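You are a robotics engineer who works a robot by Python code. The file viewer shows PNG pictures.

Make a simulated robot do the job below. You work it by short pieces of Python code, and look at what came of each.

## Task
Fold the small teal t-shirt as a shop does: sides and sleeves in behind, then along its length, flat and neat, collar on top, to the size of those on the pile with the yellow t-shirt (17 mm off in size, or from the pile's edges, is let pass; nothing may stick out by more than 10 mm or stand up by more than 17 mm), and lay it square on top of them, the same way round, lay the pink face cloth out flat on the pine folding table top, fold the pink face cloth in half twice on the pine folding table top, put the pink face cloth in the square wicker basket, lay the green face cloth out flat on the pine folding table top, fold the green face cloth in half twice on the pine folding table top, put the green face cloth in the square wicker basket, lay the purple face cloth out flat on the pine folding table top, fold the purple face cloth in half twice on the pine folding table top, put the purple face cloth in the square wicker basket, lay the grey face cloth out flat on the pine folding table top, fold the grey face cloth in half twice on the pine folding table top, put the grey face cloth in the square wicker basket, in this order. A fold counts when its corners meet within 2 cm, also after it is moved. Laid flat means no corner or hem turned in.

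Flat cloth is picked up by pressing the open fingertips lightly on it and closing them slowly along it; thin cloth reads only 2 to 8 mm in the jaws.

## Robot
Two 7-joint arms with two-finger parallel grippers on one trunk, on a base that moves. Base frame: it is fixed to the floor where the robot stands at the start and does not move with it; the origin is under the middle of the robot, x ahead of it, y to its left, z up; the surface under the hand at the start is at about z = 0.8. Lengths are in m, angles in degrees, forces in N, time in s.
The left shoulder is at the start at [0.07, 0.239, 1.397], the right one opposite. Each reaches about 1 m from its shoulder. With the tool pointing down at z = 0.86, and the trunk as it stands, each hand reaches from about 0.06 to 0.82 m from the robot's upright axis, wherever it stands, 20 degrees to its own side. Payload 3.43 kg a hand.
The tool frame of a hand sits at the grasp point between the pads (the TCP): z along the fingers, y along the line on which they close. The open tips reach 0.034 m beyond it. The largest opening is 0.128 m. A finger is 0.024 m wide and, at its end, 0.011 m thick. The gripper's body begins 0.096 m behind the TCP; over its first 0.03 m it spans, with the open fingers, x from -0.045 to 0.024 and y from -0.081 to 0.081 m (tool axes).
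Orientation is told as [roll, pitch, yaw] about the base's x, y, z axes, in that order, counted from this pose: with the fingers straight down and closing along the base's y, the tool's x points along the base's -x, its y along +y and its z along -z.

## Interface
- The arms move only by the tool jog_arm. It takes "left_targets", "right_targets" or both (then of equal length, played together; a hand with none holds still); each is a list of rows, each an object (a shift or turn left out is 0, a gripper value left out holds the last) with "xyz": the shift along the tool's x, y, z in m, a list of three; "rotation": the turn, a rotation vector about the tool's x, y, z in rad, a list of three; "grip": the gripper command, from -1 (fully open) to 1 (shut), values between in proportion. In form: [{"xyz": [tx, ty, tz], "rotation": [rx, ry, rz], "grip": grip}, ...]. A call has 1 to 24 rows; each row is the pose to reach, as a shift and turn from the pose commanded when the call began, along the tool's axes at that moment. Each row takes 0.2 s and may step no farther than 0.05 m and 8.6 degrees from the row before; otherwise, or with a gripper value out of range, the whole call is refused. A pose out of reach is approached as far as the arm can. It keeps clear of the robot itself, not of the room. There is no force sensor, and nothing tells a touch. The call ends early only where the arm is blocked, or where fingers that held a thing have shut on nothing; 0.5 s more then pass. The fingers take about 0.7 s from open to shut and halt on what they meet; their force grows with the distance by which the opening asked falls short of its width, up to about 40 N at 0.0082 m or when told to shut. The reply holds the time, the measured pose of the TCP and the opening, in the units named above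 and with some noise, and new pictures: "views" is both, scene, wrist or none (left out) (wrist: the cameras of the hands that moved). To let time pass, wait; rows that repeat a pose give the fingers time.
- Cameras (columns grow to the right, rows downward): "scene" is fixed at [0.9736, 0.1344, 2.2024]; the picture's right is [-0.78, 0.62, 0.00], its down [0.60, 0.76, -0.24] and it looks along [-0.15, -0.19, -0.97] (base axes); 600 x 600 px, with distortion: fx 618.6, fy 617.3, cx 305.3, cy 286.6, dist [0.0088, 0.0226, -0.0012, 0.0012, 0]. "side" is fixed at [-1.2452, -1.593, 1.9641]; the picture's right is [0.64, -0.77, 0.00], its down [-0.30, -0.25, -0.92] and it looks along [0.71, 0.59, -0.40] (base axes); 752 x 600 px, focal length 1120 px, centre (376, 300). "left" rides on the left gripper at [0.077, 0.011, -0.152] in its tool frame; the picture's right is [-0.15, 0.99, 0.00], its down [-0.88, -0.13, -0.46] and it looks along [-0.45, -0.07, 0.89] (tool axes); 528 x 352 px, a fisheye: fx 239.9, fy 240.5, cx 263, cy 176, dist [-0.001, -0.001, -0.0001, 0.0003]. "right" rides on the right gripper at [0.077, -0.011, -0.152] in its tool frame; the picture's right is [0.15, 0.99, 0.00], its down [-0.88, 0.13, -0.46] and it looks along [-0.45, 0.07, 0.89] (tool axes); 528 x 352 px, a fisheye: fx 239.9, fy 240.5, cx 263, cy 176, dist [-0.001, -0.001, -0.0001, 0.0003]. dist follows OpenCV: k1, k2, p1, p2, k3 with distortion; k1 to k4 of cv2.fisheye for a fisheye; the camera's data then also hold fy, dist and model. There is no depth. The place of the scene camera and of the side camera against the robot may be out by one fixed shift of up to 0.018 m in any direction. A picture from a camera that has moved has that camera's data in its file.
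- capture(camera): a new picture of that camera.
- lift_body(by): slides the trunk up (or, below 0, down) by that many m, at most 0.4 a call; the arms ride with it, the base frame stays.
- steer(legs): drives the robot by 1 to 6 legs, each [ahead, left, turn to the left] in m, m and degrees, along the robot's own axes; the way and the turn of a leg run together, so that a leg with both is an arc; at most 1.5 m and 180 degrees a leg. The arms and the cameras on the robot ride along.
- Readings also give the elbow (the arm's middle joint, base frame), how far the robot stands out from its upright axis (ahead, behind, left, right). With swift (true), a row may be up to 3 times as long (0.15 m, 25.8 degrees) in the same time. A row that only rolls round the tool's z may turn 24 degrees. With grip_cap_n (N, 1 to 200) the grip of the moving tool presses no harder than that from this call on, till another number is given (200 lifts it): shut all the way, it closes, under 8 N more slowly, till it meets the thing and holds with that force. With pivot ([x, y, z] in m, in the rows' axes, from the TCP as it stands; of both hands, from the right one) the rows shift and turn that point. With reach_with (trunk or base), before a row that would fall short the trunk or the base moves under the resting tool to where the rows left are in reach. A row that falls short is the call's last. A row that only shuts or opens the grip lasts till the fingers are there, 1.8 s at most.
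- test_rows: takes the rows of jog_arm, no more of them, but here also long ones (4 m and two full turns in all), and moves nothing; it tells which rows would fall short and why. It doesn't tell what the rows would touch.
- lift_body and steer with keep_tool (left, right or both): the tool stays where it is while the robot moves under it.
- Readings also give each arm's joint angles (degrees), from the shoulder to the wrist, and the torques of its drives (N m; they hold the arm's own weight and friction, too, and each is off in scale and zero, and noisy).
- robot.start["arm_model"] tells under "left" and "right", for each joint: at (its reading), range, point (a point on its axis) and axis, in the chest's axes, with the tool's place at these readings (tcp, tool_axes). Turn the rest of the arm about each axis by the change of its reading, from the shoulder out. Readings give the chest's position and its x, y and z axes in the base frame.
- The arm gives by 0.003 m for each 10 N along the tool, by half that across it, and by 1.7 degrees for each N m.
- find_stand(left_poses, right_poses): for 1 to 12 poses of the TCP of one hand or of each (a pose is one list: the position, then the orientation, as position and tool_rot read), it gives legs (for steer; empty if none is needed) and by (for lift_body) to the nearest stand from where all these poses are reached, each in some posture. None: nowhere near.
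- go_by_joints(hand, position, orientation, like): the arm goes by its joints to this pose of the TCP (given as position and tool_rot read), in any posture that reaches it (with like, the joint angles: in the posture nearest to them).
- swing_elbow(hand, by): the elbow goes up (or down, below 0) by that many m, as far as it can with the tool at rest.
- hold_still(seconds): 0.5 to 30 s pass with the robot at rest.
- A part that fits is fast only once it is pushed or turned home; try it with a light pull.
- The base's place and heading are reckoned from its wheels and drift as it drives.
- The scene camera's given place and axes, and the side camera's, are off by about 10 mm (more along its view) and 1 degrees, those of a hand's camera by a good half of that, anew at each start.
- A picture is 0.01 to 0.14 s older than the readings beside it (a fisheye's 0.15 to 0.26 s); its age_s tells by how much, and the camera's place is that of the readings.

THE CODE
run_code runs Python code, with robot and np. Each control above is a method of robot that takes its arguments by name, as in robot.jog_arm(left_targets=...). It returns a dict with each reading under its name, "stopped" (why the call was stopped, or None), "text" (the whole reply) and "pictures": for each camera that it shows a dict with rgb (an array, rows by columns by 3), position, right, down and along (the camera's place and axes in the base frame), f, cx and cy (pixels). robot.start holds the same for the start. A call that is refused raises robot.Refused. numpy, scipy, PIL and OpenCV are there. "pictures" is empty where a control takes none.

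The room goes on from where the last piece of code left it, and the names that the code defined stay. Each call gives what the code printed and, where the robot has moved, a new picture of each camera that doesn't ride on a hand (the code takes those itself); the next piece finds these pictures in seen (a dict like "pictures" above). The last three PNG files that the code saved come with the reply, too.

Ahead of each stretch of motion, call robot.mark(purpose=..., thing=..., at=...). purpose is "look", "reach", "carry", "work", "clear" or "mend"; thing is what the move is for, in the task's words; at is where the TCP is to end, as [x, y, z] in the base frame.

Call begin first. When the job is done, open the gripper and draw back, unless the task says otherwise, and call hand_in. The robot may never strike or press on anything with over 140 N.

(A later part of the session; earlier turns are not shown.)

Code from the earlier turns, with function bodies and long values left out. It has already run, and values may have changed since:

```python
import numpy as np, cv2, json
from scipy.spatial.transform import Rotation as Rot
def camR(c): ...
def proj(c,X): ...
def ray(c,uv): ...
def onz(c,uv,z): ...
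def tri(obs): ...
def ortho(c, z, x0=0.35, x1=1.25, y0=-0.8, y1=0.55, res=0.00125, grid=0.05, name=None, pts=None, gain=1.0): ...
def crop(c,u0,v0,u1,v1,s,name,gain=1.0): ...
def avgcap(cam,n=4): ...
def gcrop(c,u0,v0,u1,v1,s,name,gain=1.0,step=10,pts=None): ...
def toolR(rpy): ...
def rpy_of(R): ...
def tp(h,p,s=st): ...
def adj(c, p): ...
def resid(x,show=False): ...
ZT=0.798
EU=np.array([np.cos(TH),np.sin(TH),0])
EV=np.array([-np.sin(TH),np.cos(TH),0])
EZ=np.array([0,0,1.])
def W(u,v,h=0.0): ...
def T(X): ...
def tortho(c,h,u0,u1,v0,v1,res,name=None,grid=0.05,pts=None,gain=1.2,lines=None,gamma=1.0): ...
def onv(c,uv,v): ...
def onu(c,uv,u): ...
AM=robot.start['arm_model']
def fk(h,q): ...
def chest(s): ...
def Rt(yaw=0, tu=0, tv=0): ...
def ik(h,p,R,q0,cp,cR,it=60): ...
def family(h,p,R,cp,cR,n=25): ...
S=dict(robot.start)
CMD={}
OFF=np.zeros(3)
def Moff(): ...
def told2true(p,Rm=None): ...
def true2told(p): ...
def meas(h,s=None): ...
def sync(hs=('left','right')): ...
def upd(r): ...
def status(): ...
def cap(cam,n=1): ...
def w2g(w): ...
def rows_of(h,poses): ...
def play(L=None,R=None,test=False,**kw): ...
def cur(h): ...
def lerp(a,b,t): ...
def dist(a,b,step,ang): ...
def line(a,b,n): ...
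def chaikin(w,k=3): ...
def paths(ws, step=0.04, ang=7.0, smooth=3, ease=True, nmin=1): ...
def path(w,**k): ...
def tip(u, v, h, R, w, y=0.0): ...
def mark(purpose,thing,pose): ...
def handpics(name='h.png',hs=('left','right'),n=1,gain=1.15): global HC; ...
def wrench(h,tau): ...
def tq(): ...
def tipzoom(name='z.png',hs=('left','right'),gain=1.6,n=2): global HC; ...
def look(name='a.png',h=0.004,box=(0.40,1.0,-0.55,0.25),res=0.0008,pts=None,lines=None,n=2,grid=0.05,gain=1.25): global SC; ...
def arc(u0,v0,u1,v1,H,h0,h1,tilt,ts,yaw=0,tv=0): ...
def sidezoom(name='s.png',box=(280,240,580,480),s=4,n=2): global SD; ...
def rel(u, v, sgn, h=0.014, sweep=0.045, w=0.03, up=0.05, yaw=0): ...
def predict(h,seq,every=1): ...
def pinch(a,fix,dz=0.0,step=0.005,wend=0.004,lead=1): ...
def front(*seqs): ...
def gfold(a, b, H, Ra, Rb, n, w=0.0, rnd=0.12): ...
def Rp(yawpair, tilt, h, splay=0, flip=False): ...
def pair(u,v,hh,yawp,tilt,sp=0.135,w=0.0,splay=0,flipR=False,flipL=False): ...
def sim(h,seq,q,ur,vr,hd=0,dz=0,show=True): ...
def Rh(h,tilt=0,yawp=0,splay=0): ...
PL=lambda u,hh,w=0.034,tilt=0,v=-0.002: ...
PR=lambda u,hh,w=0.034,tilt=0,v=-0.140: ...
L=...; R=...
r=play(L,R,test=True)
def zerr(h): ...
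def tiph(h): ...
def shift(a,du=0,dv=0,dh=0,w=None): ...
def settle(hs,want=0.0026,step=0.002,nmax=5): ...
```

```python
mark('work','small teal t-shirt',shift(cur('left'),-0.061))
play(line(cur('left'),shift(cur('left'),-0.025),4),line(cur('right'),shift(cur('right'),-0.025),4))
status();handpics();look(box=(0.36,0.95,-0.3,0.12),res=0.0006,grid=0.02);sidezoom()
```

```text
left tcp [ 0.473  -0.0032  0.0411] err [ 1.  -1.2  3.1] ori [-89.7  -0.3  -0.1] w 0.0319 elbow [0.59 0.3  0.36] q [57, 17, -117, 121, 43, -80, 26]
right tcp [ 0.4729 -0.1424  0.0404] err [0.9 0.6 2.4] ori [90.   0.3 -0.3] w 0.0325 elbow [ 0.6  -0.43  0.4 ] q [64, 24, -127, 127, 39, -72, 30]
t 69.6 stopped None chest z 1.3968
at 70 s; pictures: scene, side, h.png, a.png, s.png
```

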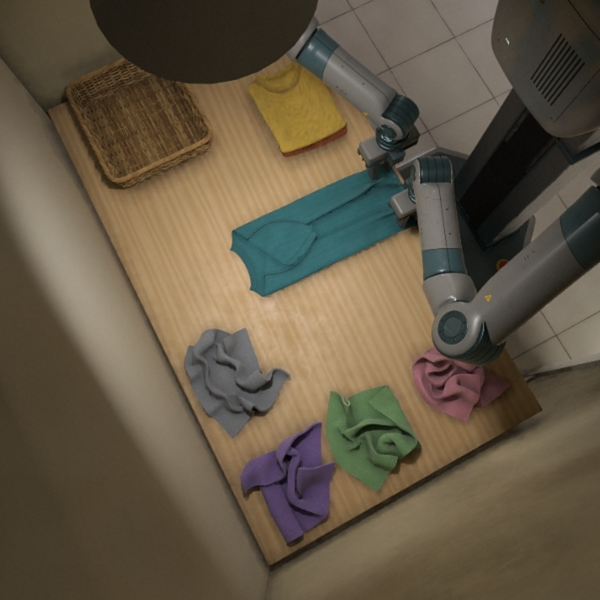

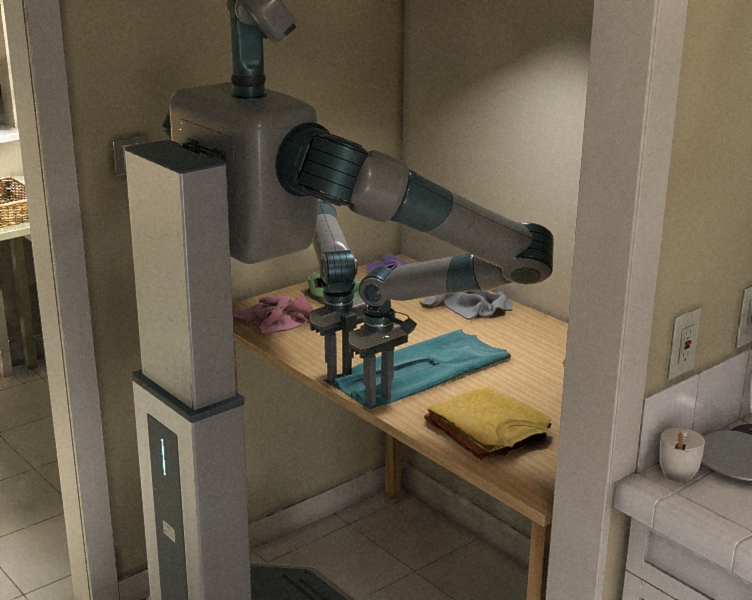

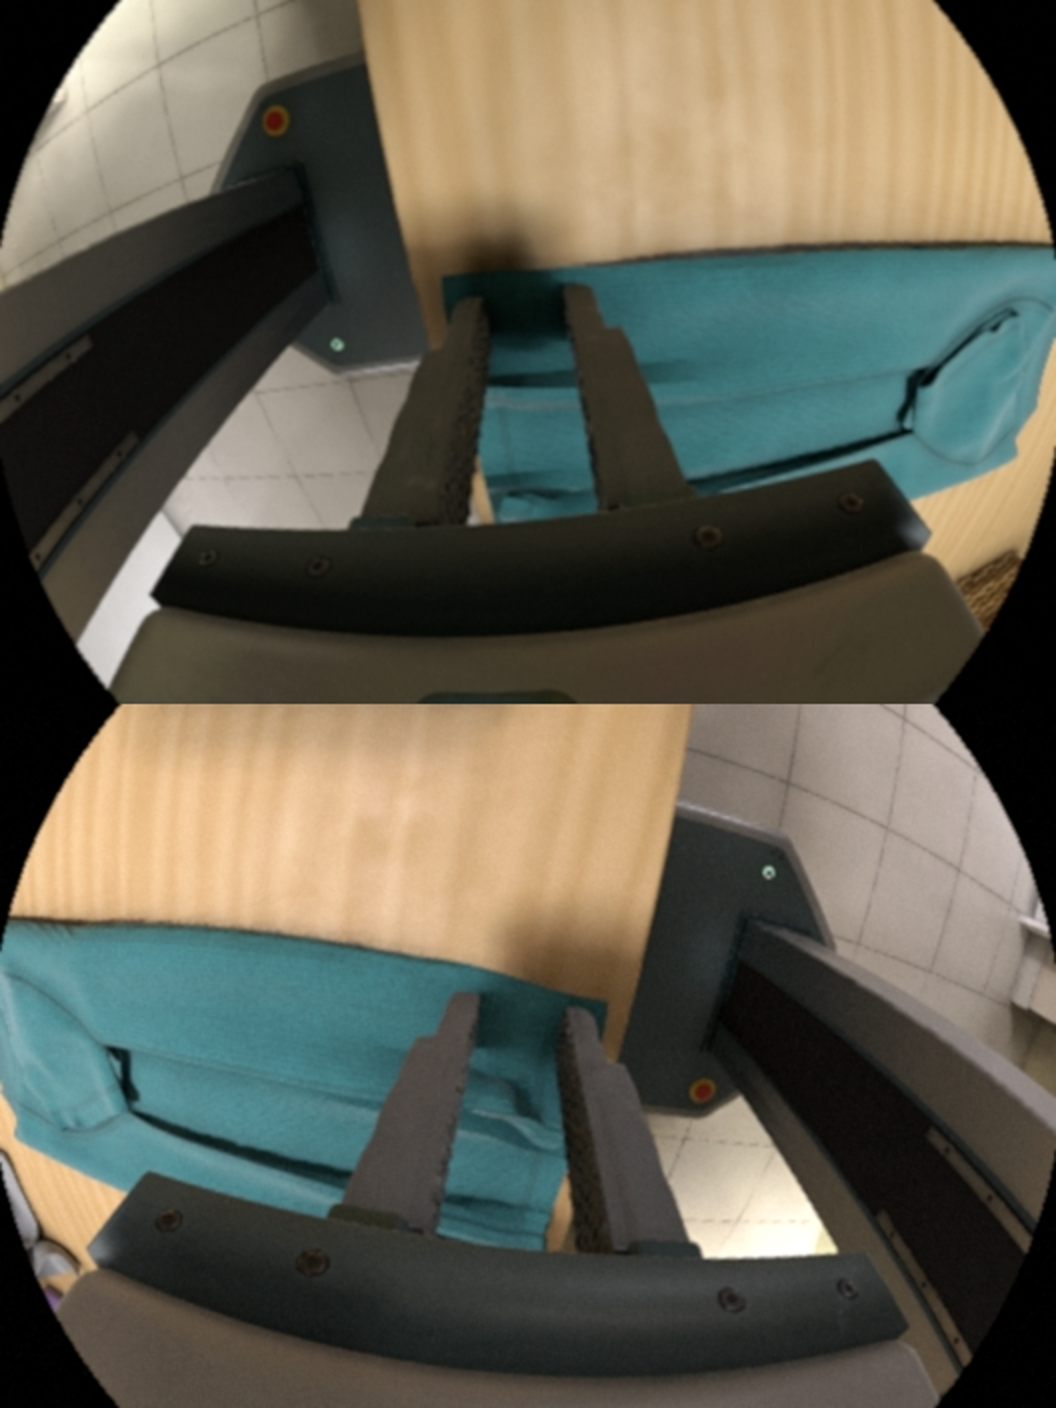

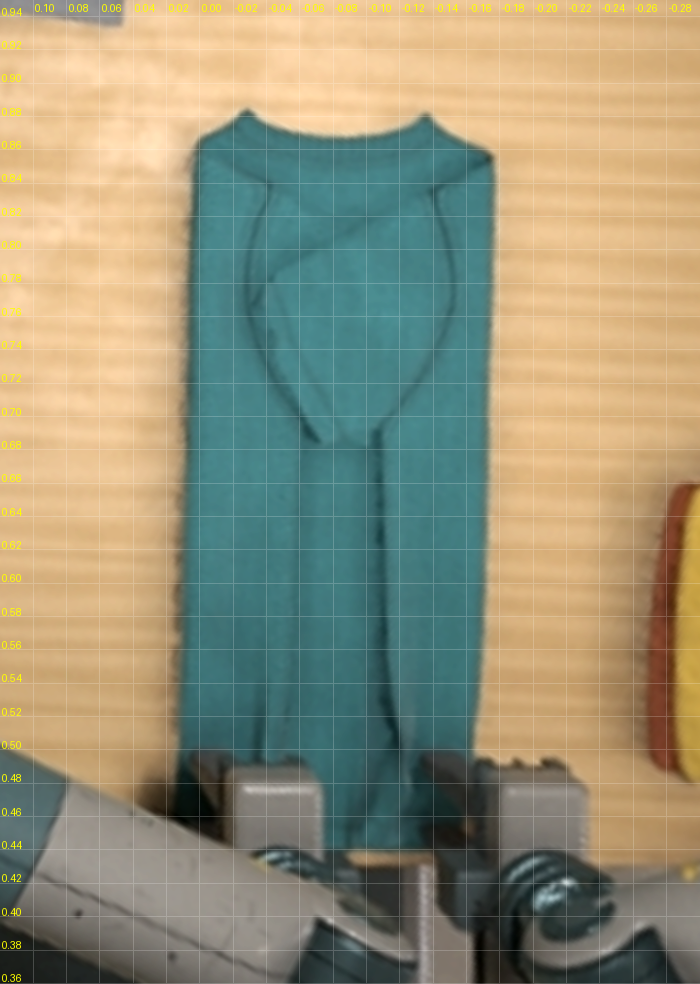

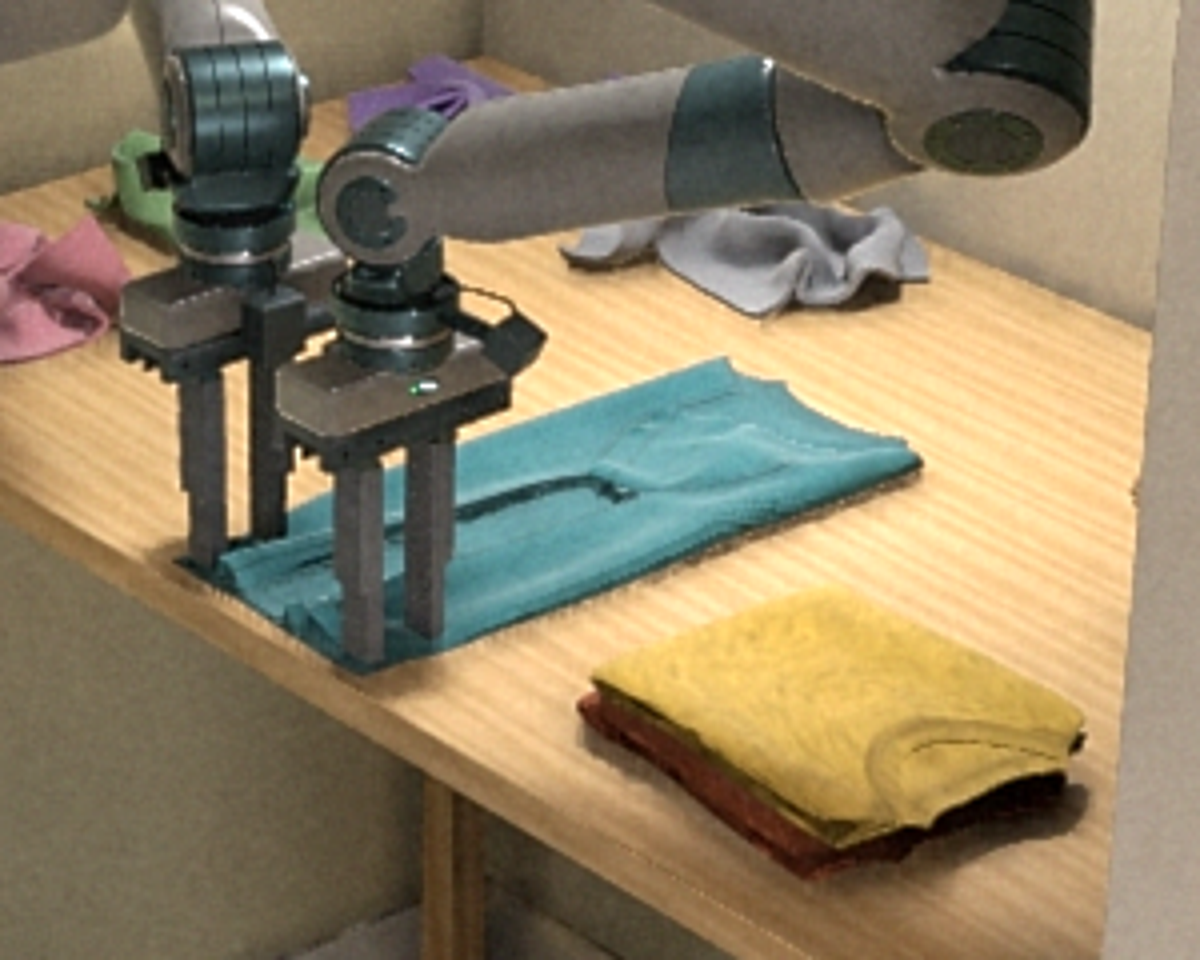

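```python
a=shift(cur('left'),-0.039);b=shift(cur('right'),-0.039)
L=line(cur('left'),a,5)+[a]+line(a,shift(a,0,0,0.04,0.04),2);R=line(cur('right'),b,5)+[b]+line(b,shift(b,0,0,0.04,0.04),2)
play(L,R);status()
def drive(du,dv,turn=0.0,**k):
    hd=S['robot x, y, heading'][2];d=Rot.from_euler('z',-hd+np.degrees(OFF[2]),degrees=True).apply(EU*du+EV*dv)
    old={h:(meas(h),CMD[h]) for h in CMD}
    r=robot.steer(legs=[[float(d[0]),float(d[1]),turn]],**k);upd(r)
    for h in CMD:
        (p0,Ra),(pc,Rc)=old[h];p1,Rb=meas(h);CMD[h]=(p1,Rb)
    print('base',T(told2true([*S['robot x, y, heading'][:2],0])).round(4)[:2],S['robot x, y, heading'][2],r['stopped']);return r
mark('reach','small teal t-shirt',shift(cur('left'),-0.16))
drive(-0.16,0);status()
handpics();look(box=(0.36,0.95,-0.3,0.12),res=0.0006,grid=0.02);sidezoom(box=(240,260,540,480))
```

```text
left tcp [ 0.4325 -0.003   0.0793] err [-0.5 -1.   1.3] ori [-89.7   0.1   0. ] w 0.0397 elbow [0.59 0.29 0.36] q [57, 15, -117, 130, 43, -87, 34]
right tcp [ 0.4328 -0.143   0.079 ] err [-0.2  0.   1. ] ori [89.9  0.2 -0.2] w 0.0397 elbow [ 0.6  -0.42  0.4 ] q [63, 23, -126, 136, 38, -80, 36]
t 72.3 stopped None chest z 1.3962
base [ 0.0212 -0.0385] -10.2 None
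left tcp [ 0.2736 -0.0021  0.0784] err [0. 0. 0.] ori [-89.6   0.1   0.1] w 0.0397 elbow [0.43 0.29 0.36] q [57, 15, -117, 130, 43, -87, 34]
right tcp [ 0.2741 -0.143   0.0785] err [0. 0. 0.] ori [90.1  0.2  0.1] w 0.0397 elbow [ 0.45 -0.42  0.4 ] q [63, 24, -126, 136, 38, -80, 36]
t 74.5 stopped None chest z 1.3962
at 75 s; pictures: scene, side, h.png, a.png, s.png
```

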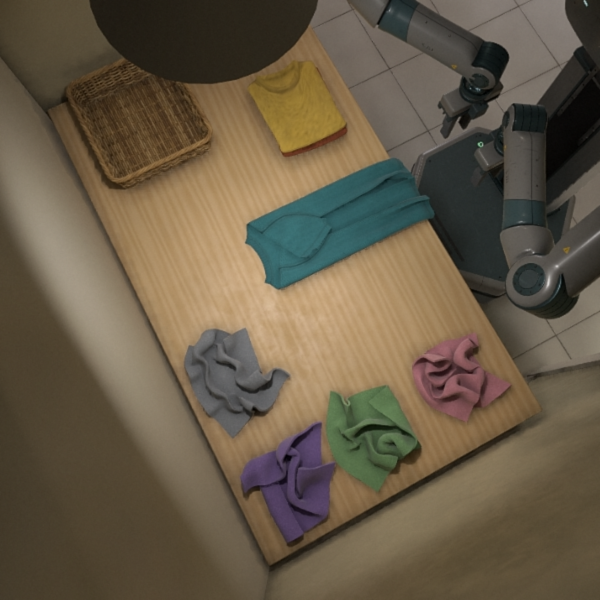

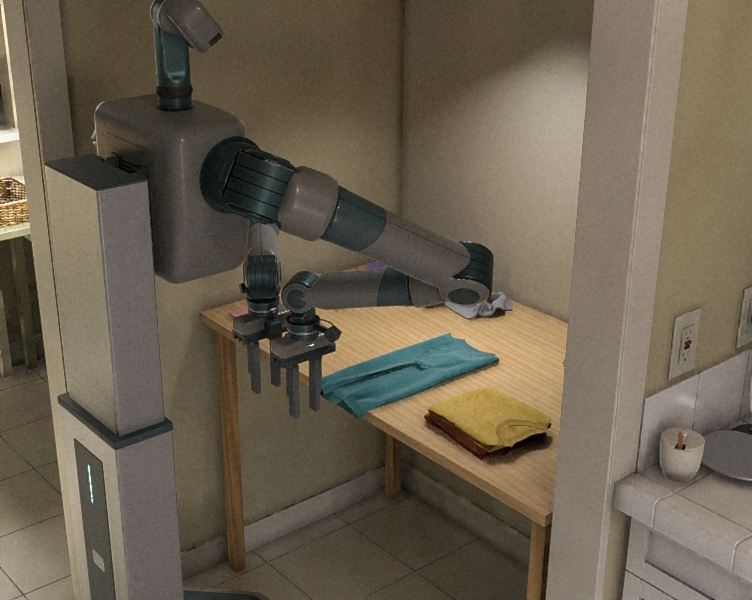

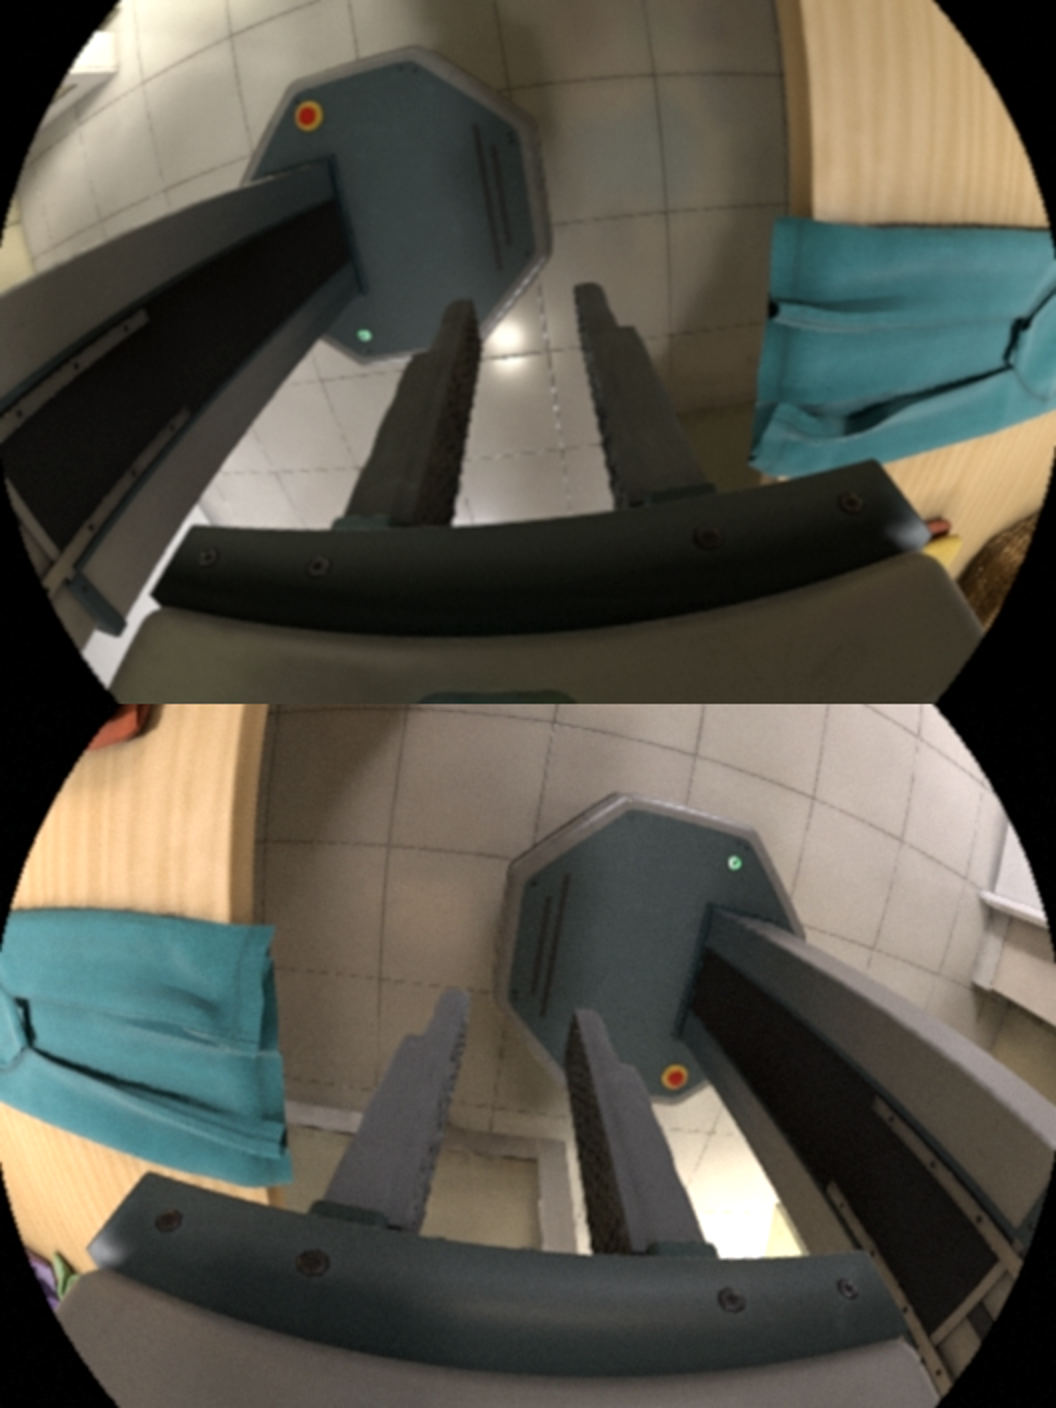

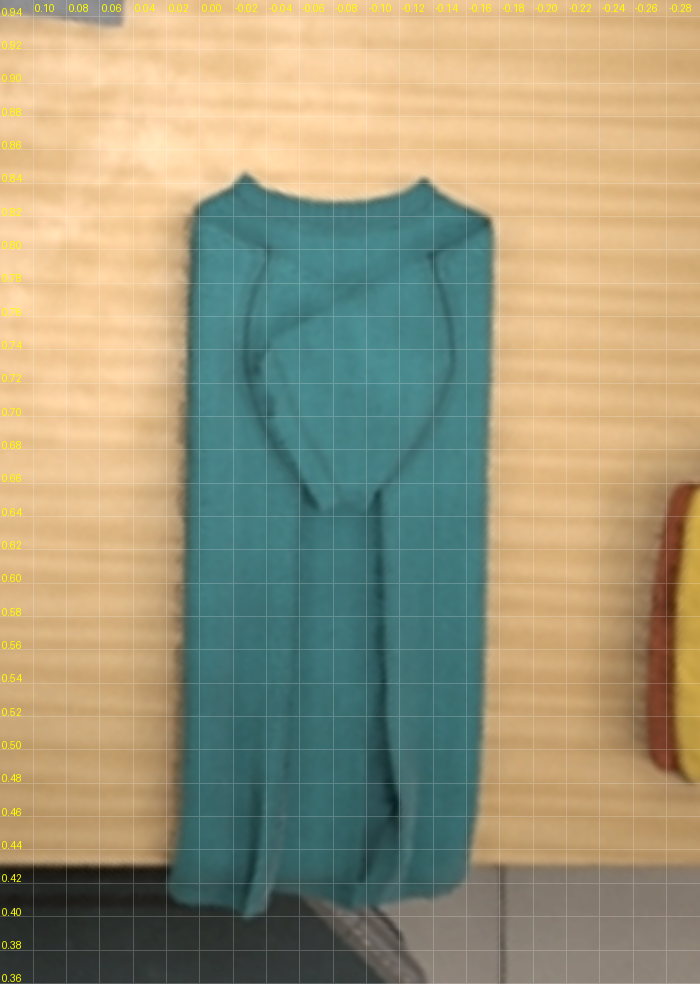

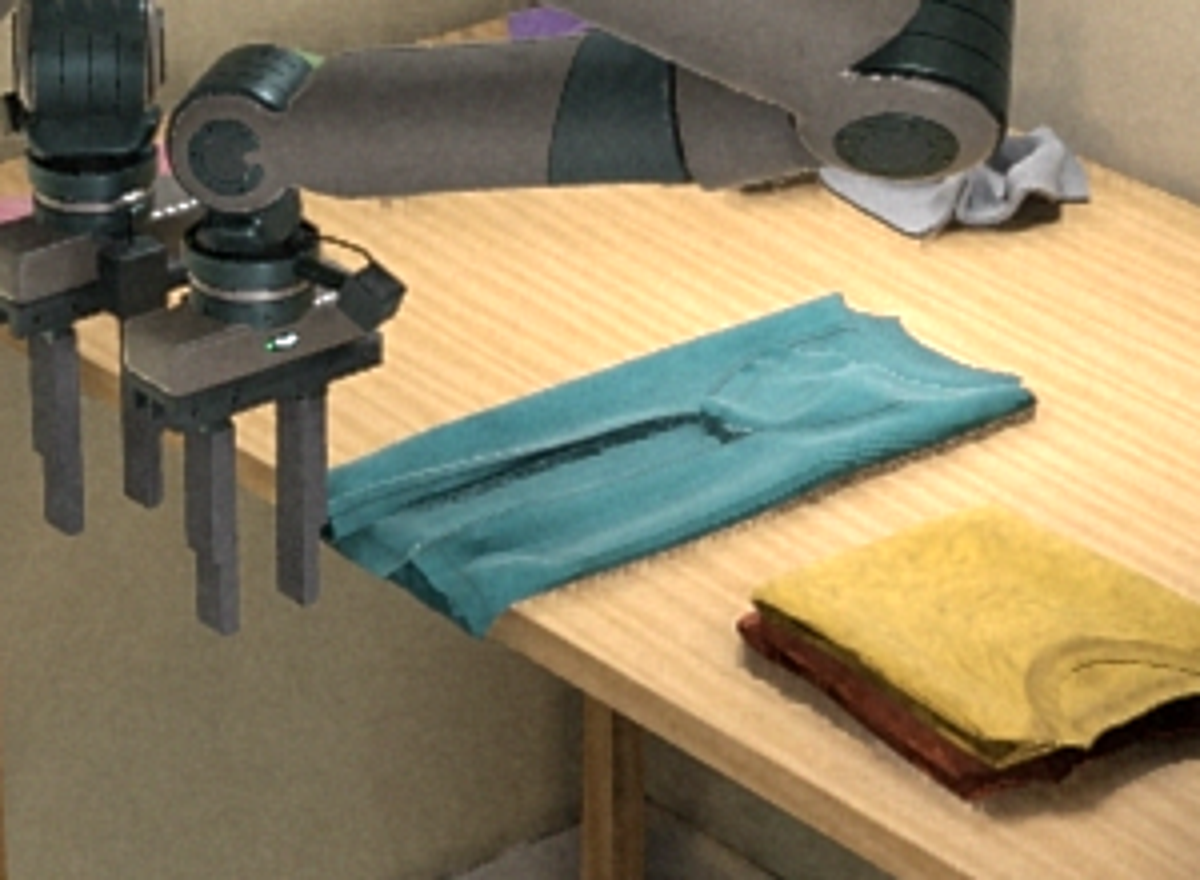

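```python
def hp(x,y): return (x/2-0.25,(y%704)/2-0.25)
def sp(x,y,box=(240,260),s=4): return (x/s+box[0]-0.5,y/s+box[1]-0.5)
for nm,o in {'hem L':[(HC['left'],hp(776,219)),(HC['right'],hp(292,1184))],'hem R':[(HC['left'],hp(752,464)),(HC['right'],hp(274,926)),(SD,sp(482,637))],'hem mid':[(HC['left'],hp(757,400)),(HC['right'],hp(280,1060))]}.items():
    X,e=tri(o);print(nm,T(X).round(4),np.round(e,4))
print('edge R',T(onz(HC['right'],[hp(240,710),hp(232,800),hp(231,915)],ZT+0.001)).round(4))
print('edge L',T(onz(HC['left'],[hp(802,10),hp(809,120),hp(812,212)],ZT+0.001)).round(4))
print('lower edge',onu(HC['right'],hp(258,850),0.429))
tortho(HC['right'],0.001,0.36,0.70,-0.35,0.08,0.0005,'a.png',grid=0.02)
tortho(HC['left'],0.001,0.36,0.70,-0.3,0.13,0.0005,'b.png',grid=0.02)
```

```text
hem L [ 0.4075  0.0156 -0.0051] [0.0002 0.0002]
hem R [ 0.4092 -0.1578 -0.013 ] [0.0023 0.0022 0.0007]
hem mid [ 0.398  -0.089   0.0054] [0.0004 0.0004]
edge R [[ 0.4287 -0.2731  0.001 ]
 [ 0.4274 -0.2264  0.001 ]
 [ 0.4261 -0.167   0.001 ]]
edge L [[0.4273 0.1265 0.001 ]
 [0.4255 0.0686 0.001 ]
 [0.4271 0.02   0.001 ]]
lower edge [ 0.429      -0.19784511 -0.031891  ]
at 75 s; pictures: a.png, b.png
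```

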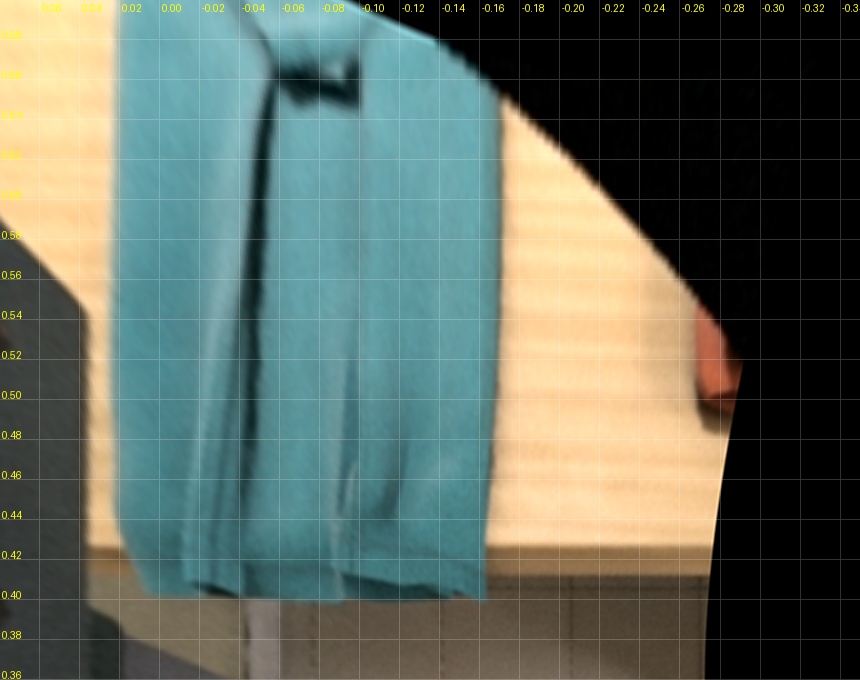

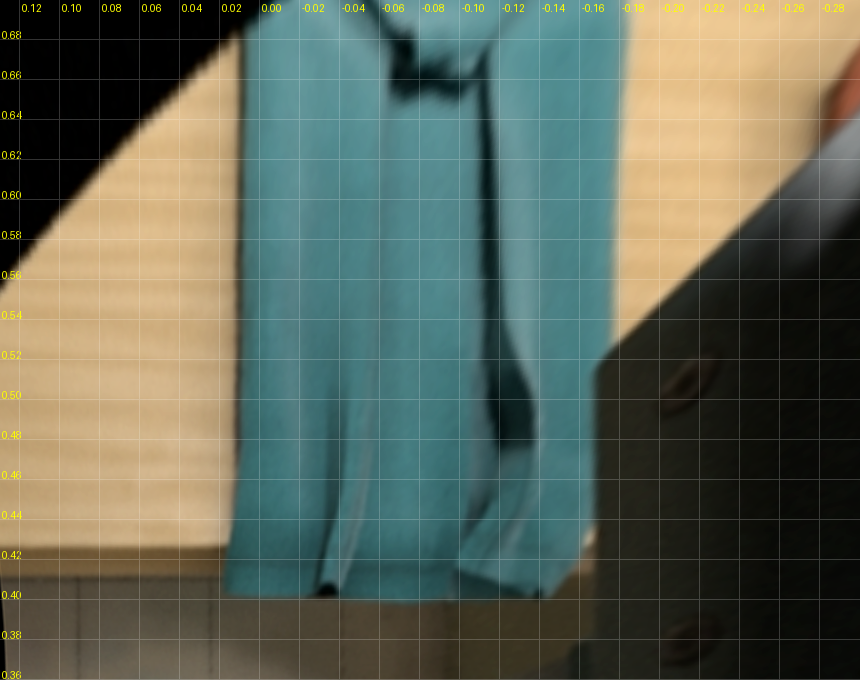

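```python
def low(h,u,v,hh,w,tilt,yawp=0,splay=0):
    # pose by the inner tip corner of the finger that is underneath when the tips point 'ahead'
    return tip(u,v,hh,Rh(h,tilt,yawp,splay),w,y=(-1 if h=='left' else 1)*w/2)
VL,VR=-0.002,-0.141
def both(f): return [f('left',VL),f('right',VR)]
TI=55
wp=both(lambda h,v:[cur(h),low(h,0.34,v,-0.035,0.075,TI*0.8),low(h,0.39,v,-0.038,0.075,TI),low(h,0.418,v,-0.03,0.075,TI)])
L,R=paths(wp)
r=play(L,R,test=True)
if 'every row' in r['text']:
    mark('reach','small teal t-shirt',L[-1]);play(L,R);status();handpics(n=2);sidezoom(box=(240,300,480,480),s=5)
```

```text
test 10 rows: every row is in reach
left tcp [ 0.4109 -0.0021  0.0209] err [-0.8 -0.1  0.7] ori [-90.1   0.2 -55. ] w 0.0757 elbow [0.36 0.28 0.27] q [42, 14, -124, 109, -20, -104, 29]
right tcp [ 0.4106 -0.1413  0.0204] err [-1.1 -0.3  0.2] ori [ 90.2   0.  -54.9] w 0.0757 elbow [ 0.32 -0.44  0.27] q [37, 27, -118, 114, -29, -98, 24]
t 77.2 stopped None chest z 1.3964
at 77 s; pictures: scene, side, h.png, s.png
```

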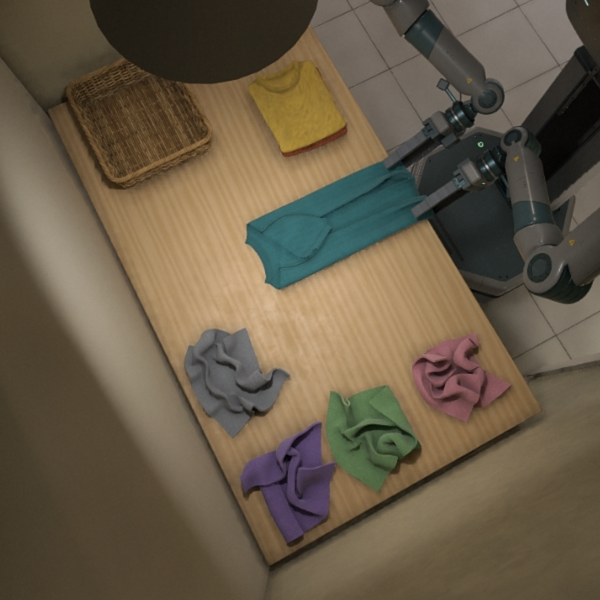

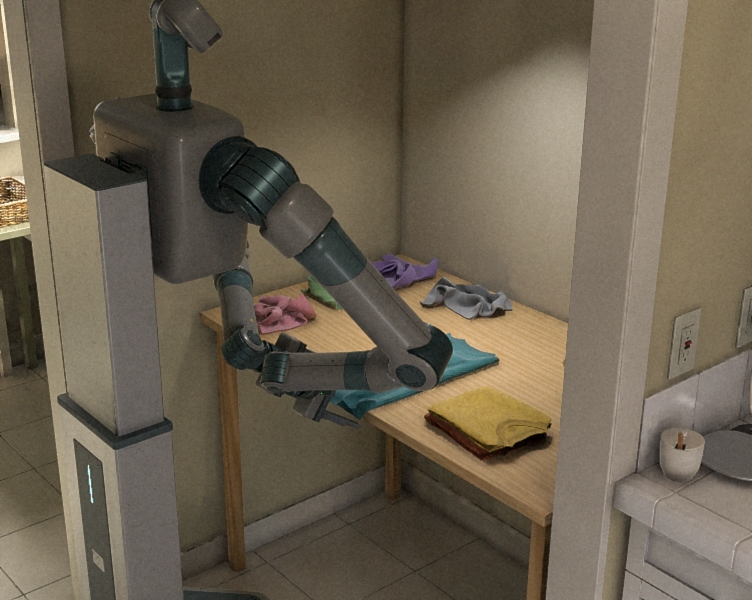

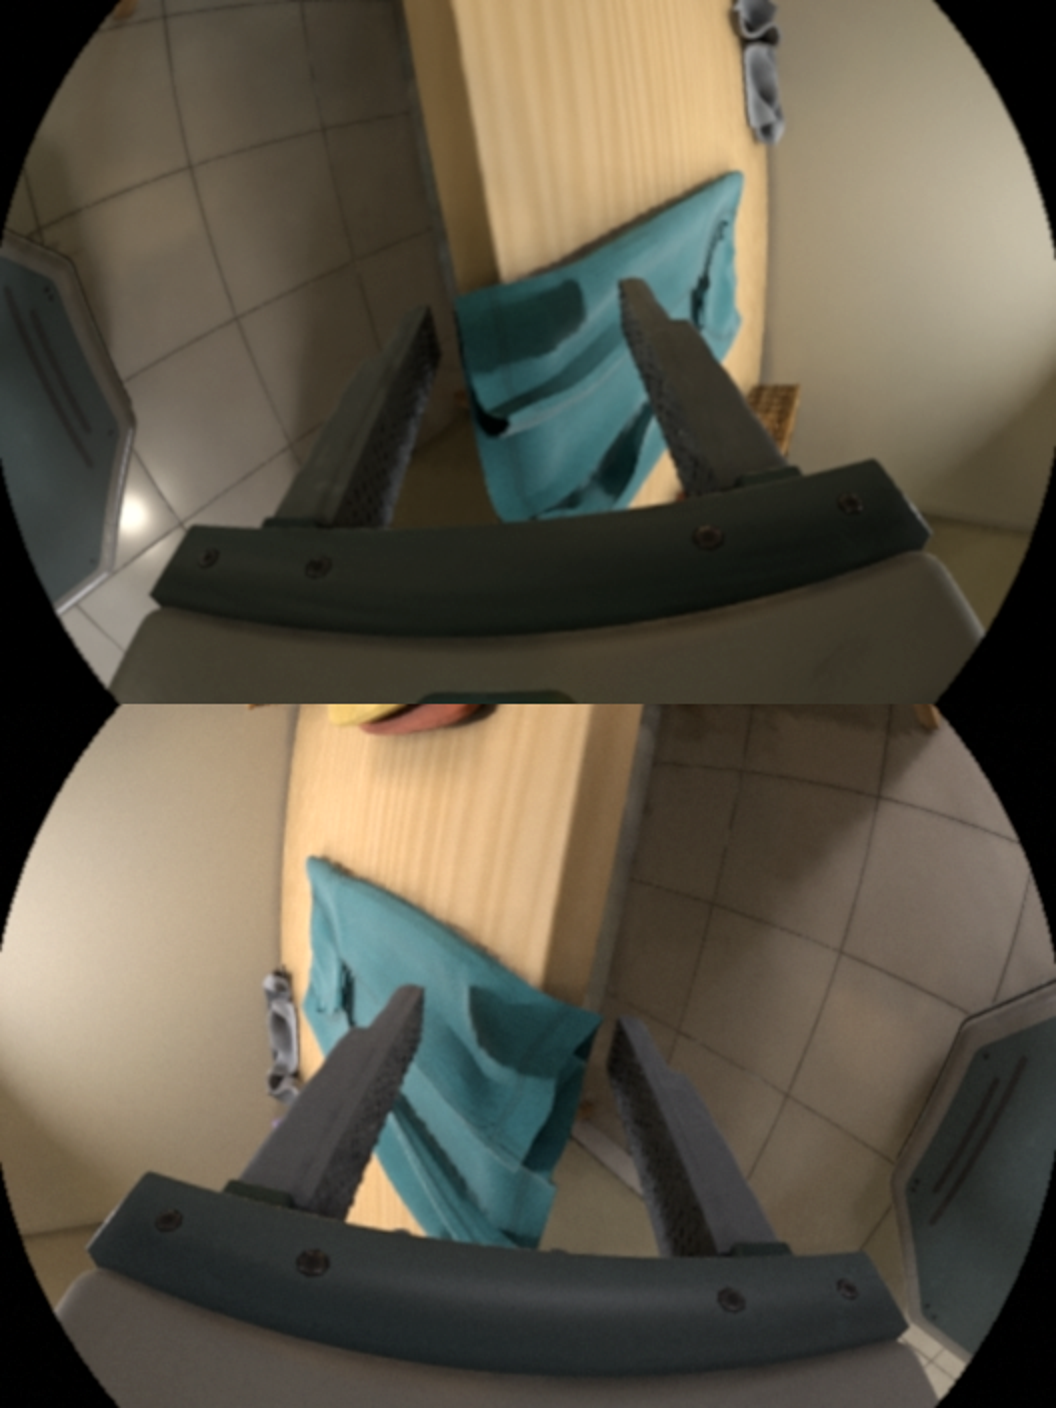

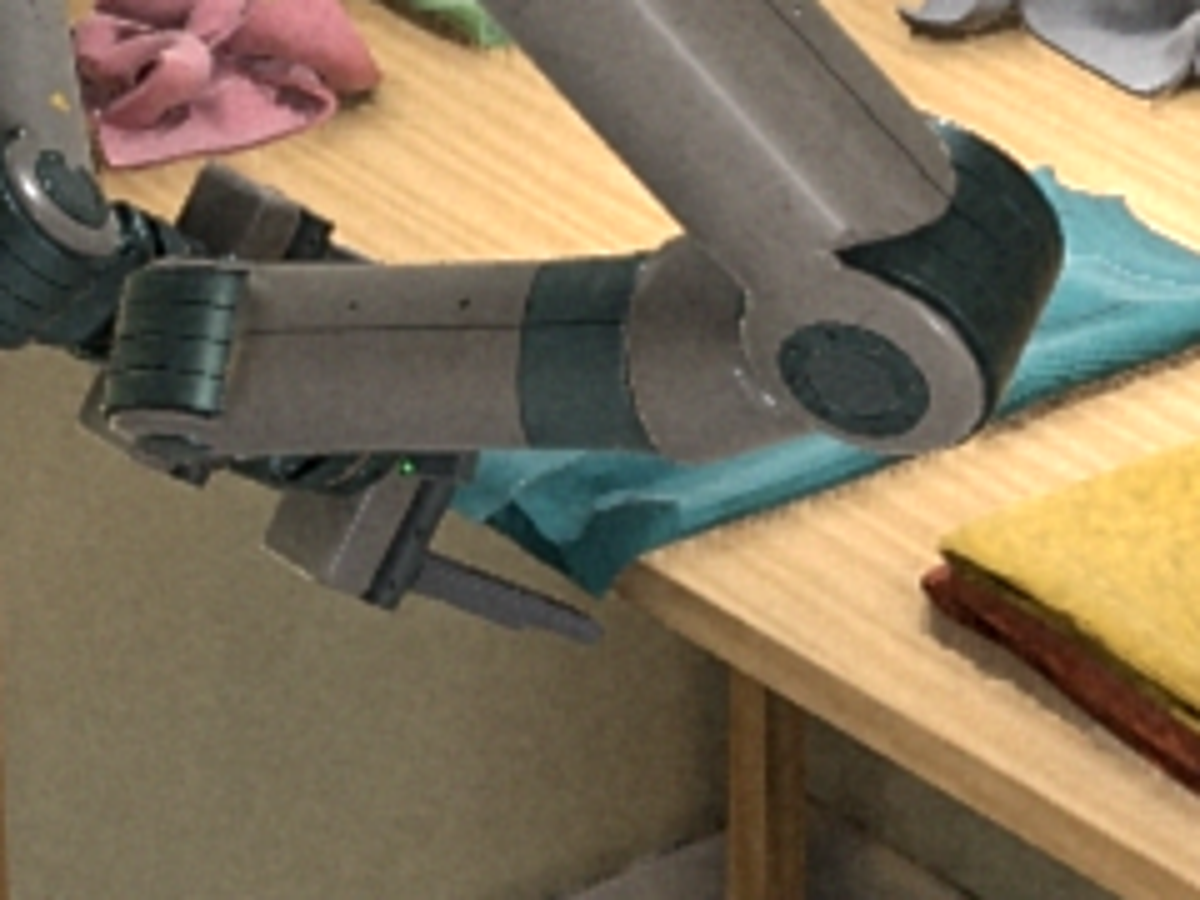

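```python
def scoop(h,v,pts,w0,tilt,yawp=0):
    seq=[];a=cur(h)
    for (u,hh,n) in pts:
        b=low(h,u,v,hh,w0,tilt,yawp);seq+=line(a,b,n);a=b
    u,hh,_=pts[-1]
    ws=[w0,0.06,0.045,0.032,0.022,0.013,0.0,0.0,0.0];pw=[0.06,0.045,0.032,0.022,0.013,0.006,0.006,0.006,0.006]
    for g,w in zip(ws,pw):
        p,R,_=low(h,u,v,hh,w,tilt,yawp);seq.append((p,R,g))
    return seq
L,R=both(lambda h,v:scoop(h,v,[(0.423,-0.027,1),(0.418,-0.008,2),(0.420,0.006,2)],0.075,TI))
r=play(L,R,test=True)
if 'every row' in r['text']:
    mark('reach','small teal t-shirt',L[-1]);play(L,R);status();handpics(n=2);tipzoom(gain=1.3)
```

```text
test 14 rows: every row is in reach
left tcp [ 0.3935 -0.002   0.0288] err [-0.4 -0.   0.8] ori [-89.9   0.1 -55.1] w 0.0055 elbow [0.32 0.3  0.25] q [35, 17, -117, 111, -27, -104, 22]
right tcp [ 0.3937 -0.1411  0.0288] err [-0.2 -0.1  0.8] ori [ 90.2   0.1 -54.7] w 0.0049 elbow [ 0.31 -0.44  0.27] q [36, 27, -118, 116, -30, -100, 23]
t 85.3 stopped None chest z 1.3961
at 85 s; pictures: scene, side, h.png, z.png
```

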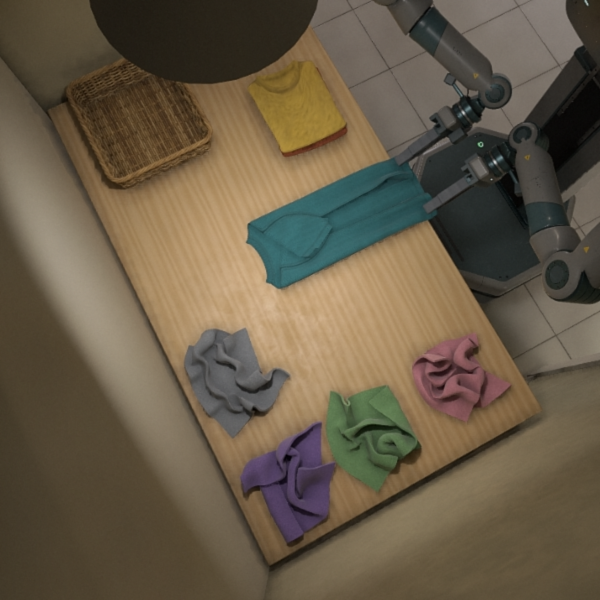

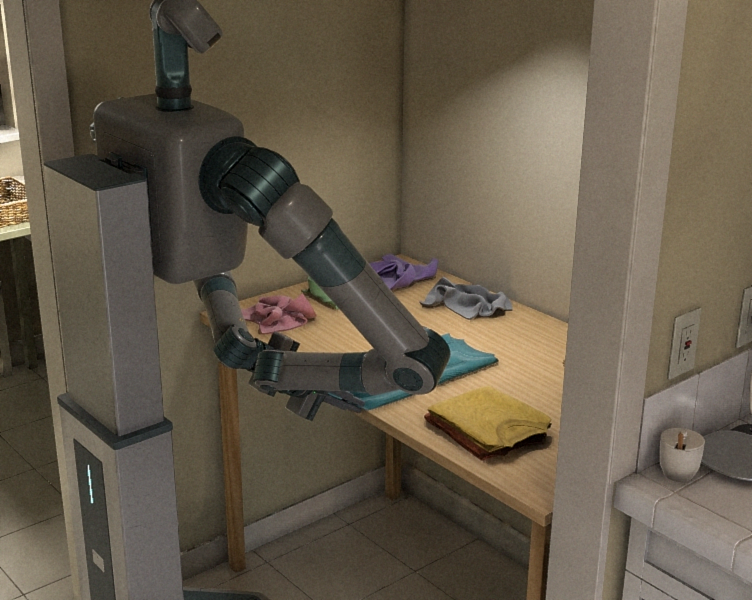

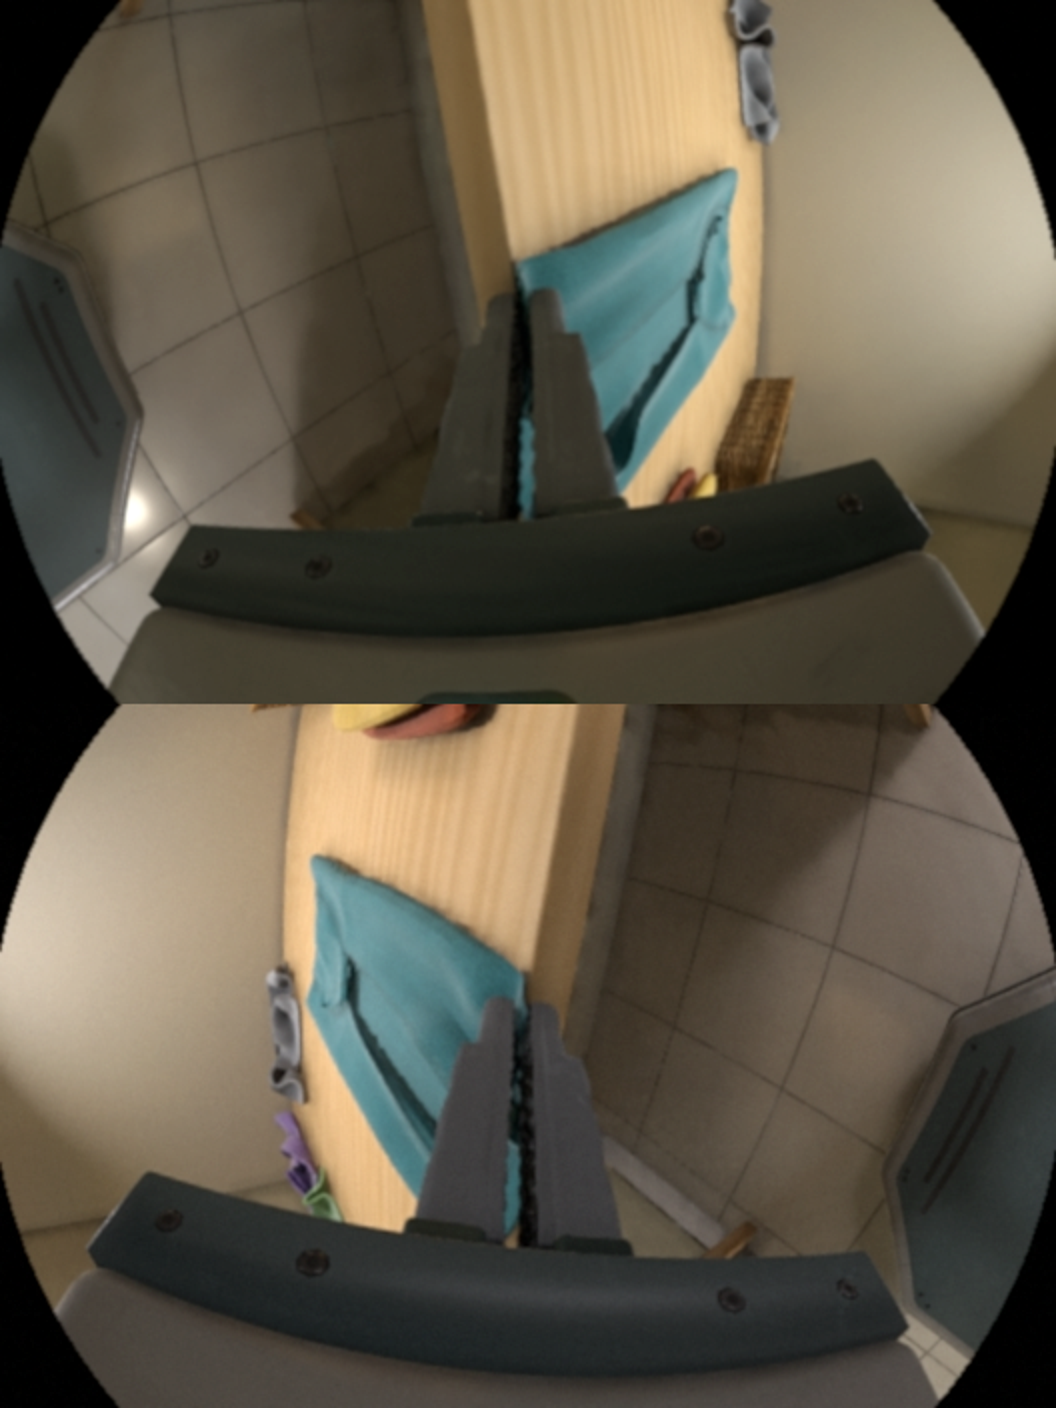

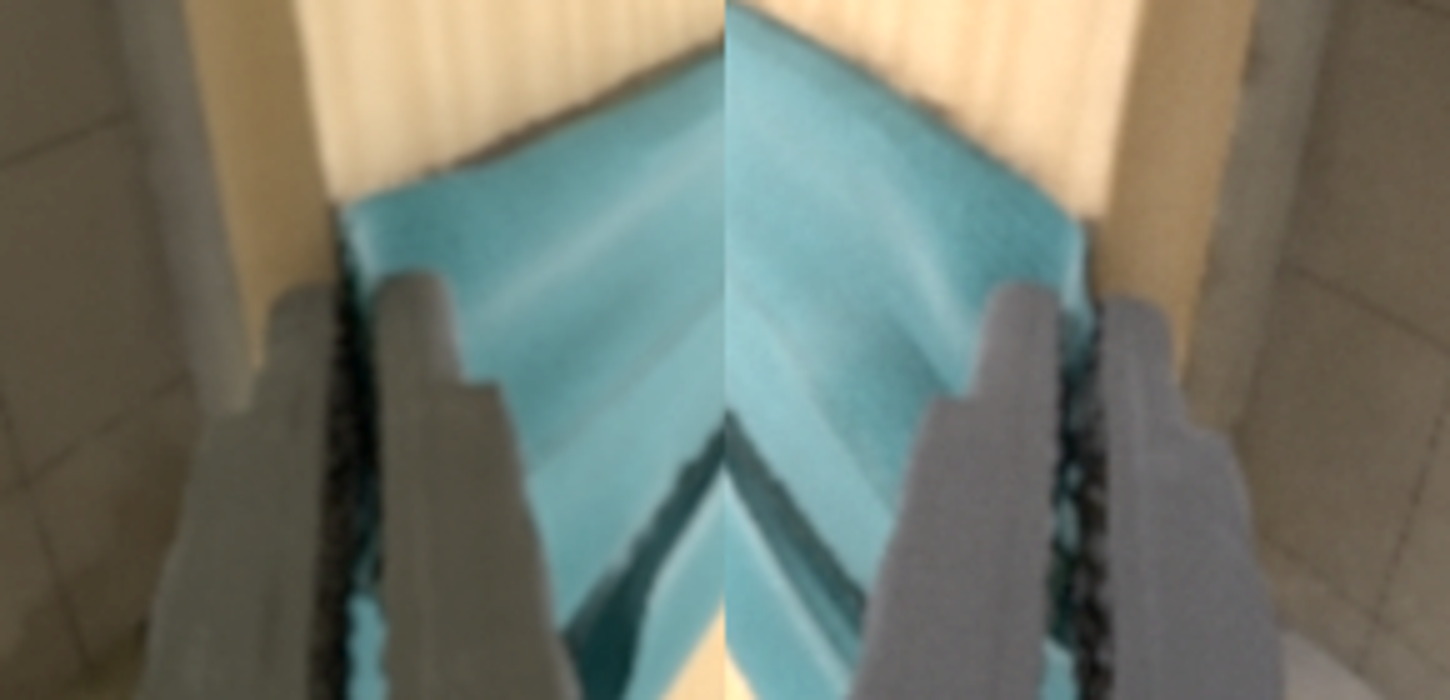

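```python
def mid(h,u,v,hh,tilt,w=0.0,yawp=0,splay=0): return tip(u,v,hh,Rh(h,tilt,yawp,splay),w)
wp=both(lambda h,v:[cur(h),mid(h,0.385,v,0.04,32),mid(h,0.32,v,0.09,10),mid(h,0.265,v,0.125,0)])
L,R=paths(wp,step=0.02,ang=5)
r=play(L,R,test=True)
if 'every row' in r['text']:
    mark('work','small teal t-shirt',L[-1]);play(L,R);status();handpics(n=1)
    look(box=(0.36,0.80,-0.3,0.12),res=0.0006,grid=0.02);sidezoom(box=(240,280,500,480),s=4)
```

```text
test 13 rows: right hand would fall short: row 12, 13 (row 12: joint 4 at its end (1 is at the shoulder); short by 0.018 m and 3.0 degrees; the last pose is in reach with the trunk moved by 0.05 m; with reach_with the robot looks for a place from which the rows are in reach)
at 85 s; pictures: scene, side
```

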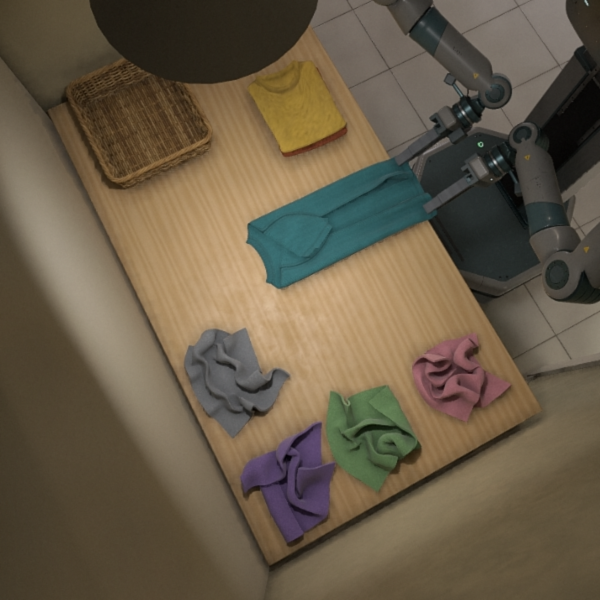

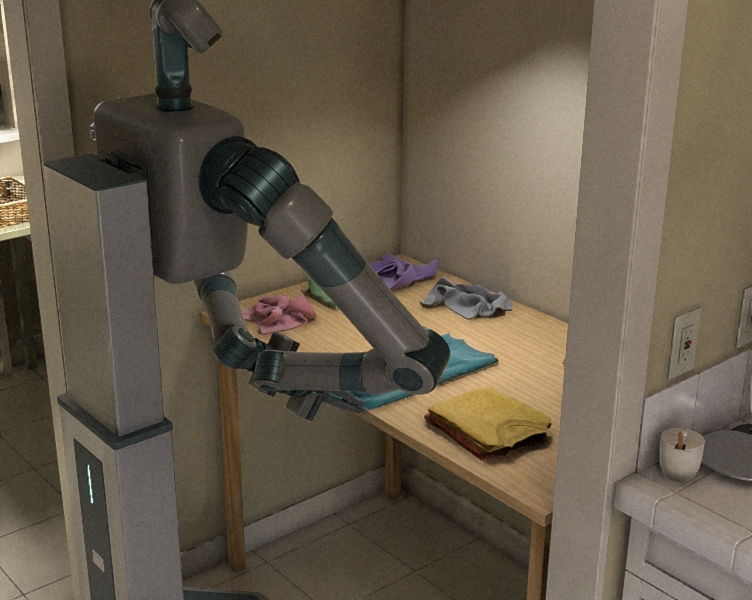

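```python
wp=both(lambda h,v:[cur(h),mid(h,0.385,v,0.04,30),mid(h,0.32,v,0.085,5),mid(h,0.26,v,0.11,-12)])
L,R=paths(wp,step=0.02,ang=5)
r=play(L,R,test=True)
if 'every row' in r['text']:
    mark('work','small teal t-shirt',L[-1]);play(L,R);status();handpics(n=1)
    look(box=(0.36,0.80,-0.3,0.12),res=0.0006,grid=0.02);sidezoom(box=(240,280,500,480),s=4)
```

```text
test 15 rows: every row is in reach
left tcp [ 0.2666 -0.0022  0.1437] err [-0.5 -0.2  0.4] ori [-90.1  -0.1  11.9] w 0.0052 elbow [0.39 0.32 0.31] q [46, 20, -92, 133, 59, -101, 20]
right tcp [ 0.266  -0.1405  0.1431] err [-1.   0.5 -0.2] ori [90.   0.1 12. ] w 0.0046 elbow [ 0.36 -0.47  0.33] q [45, 32, -91, 139, 58, -99, 15]
t 89.5 stopped None chest z 1.3963
at 90 s; pictures: scene, side, h.png, a.png, s.png
```

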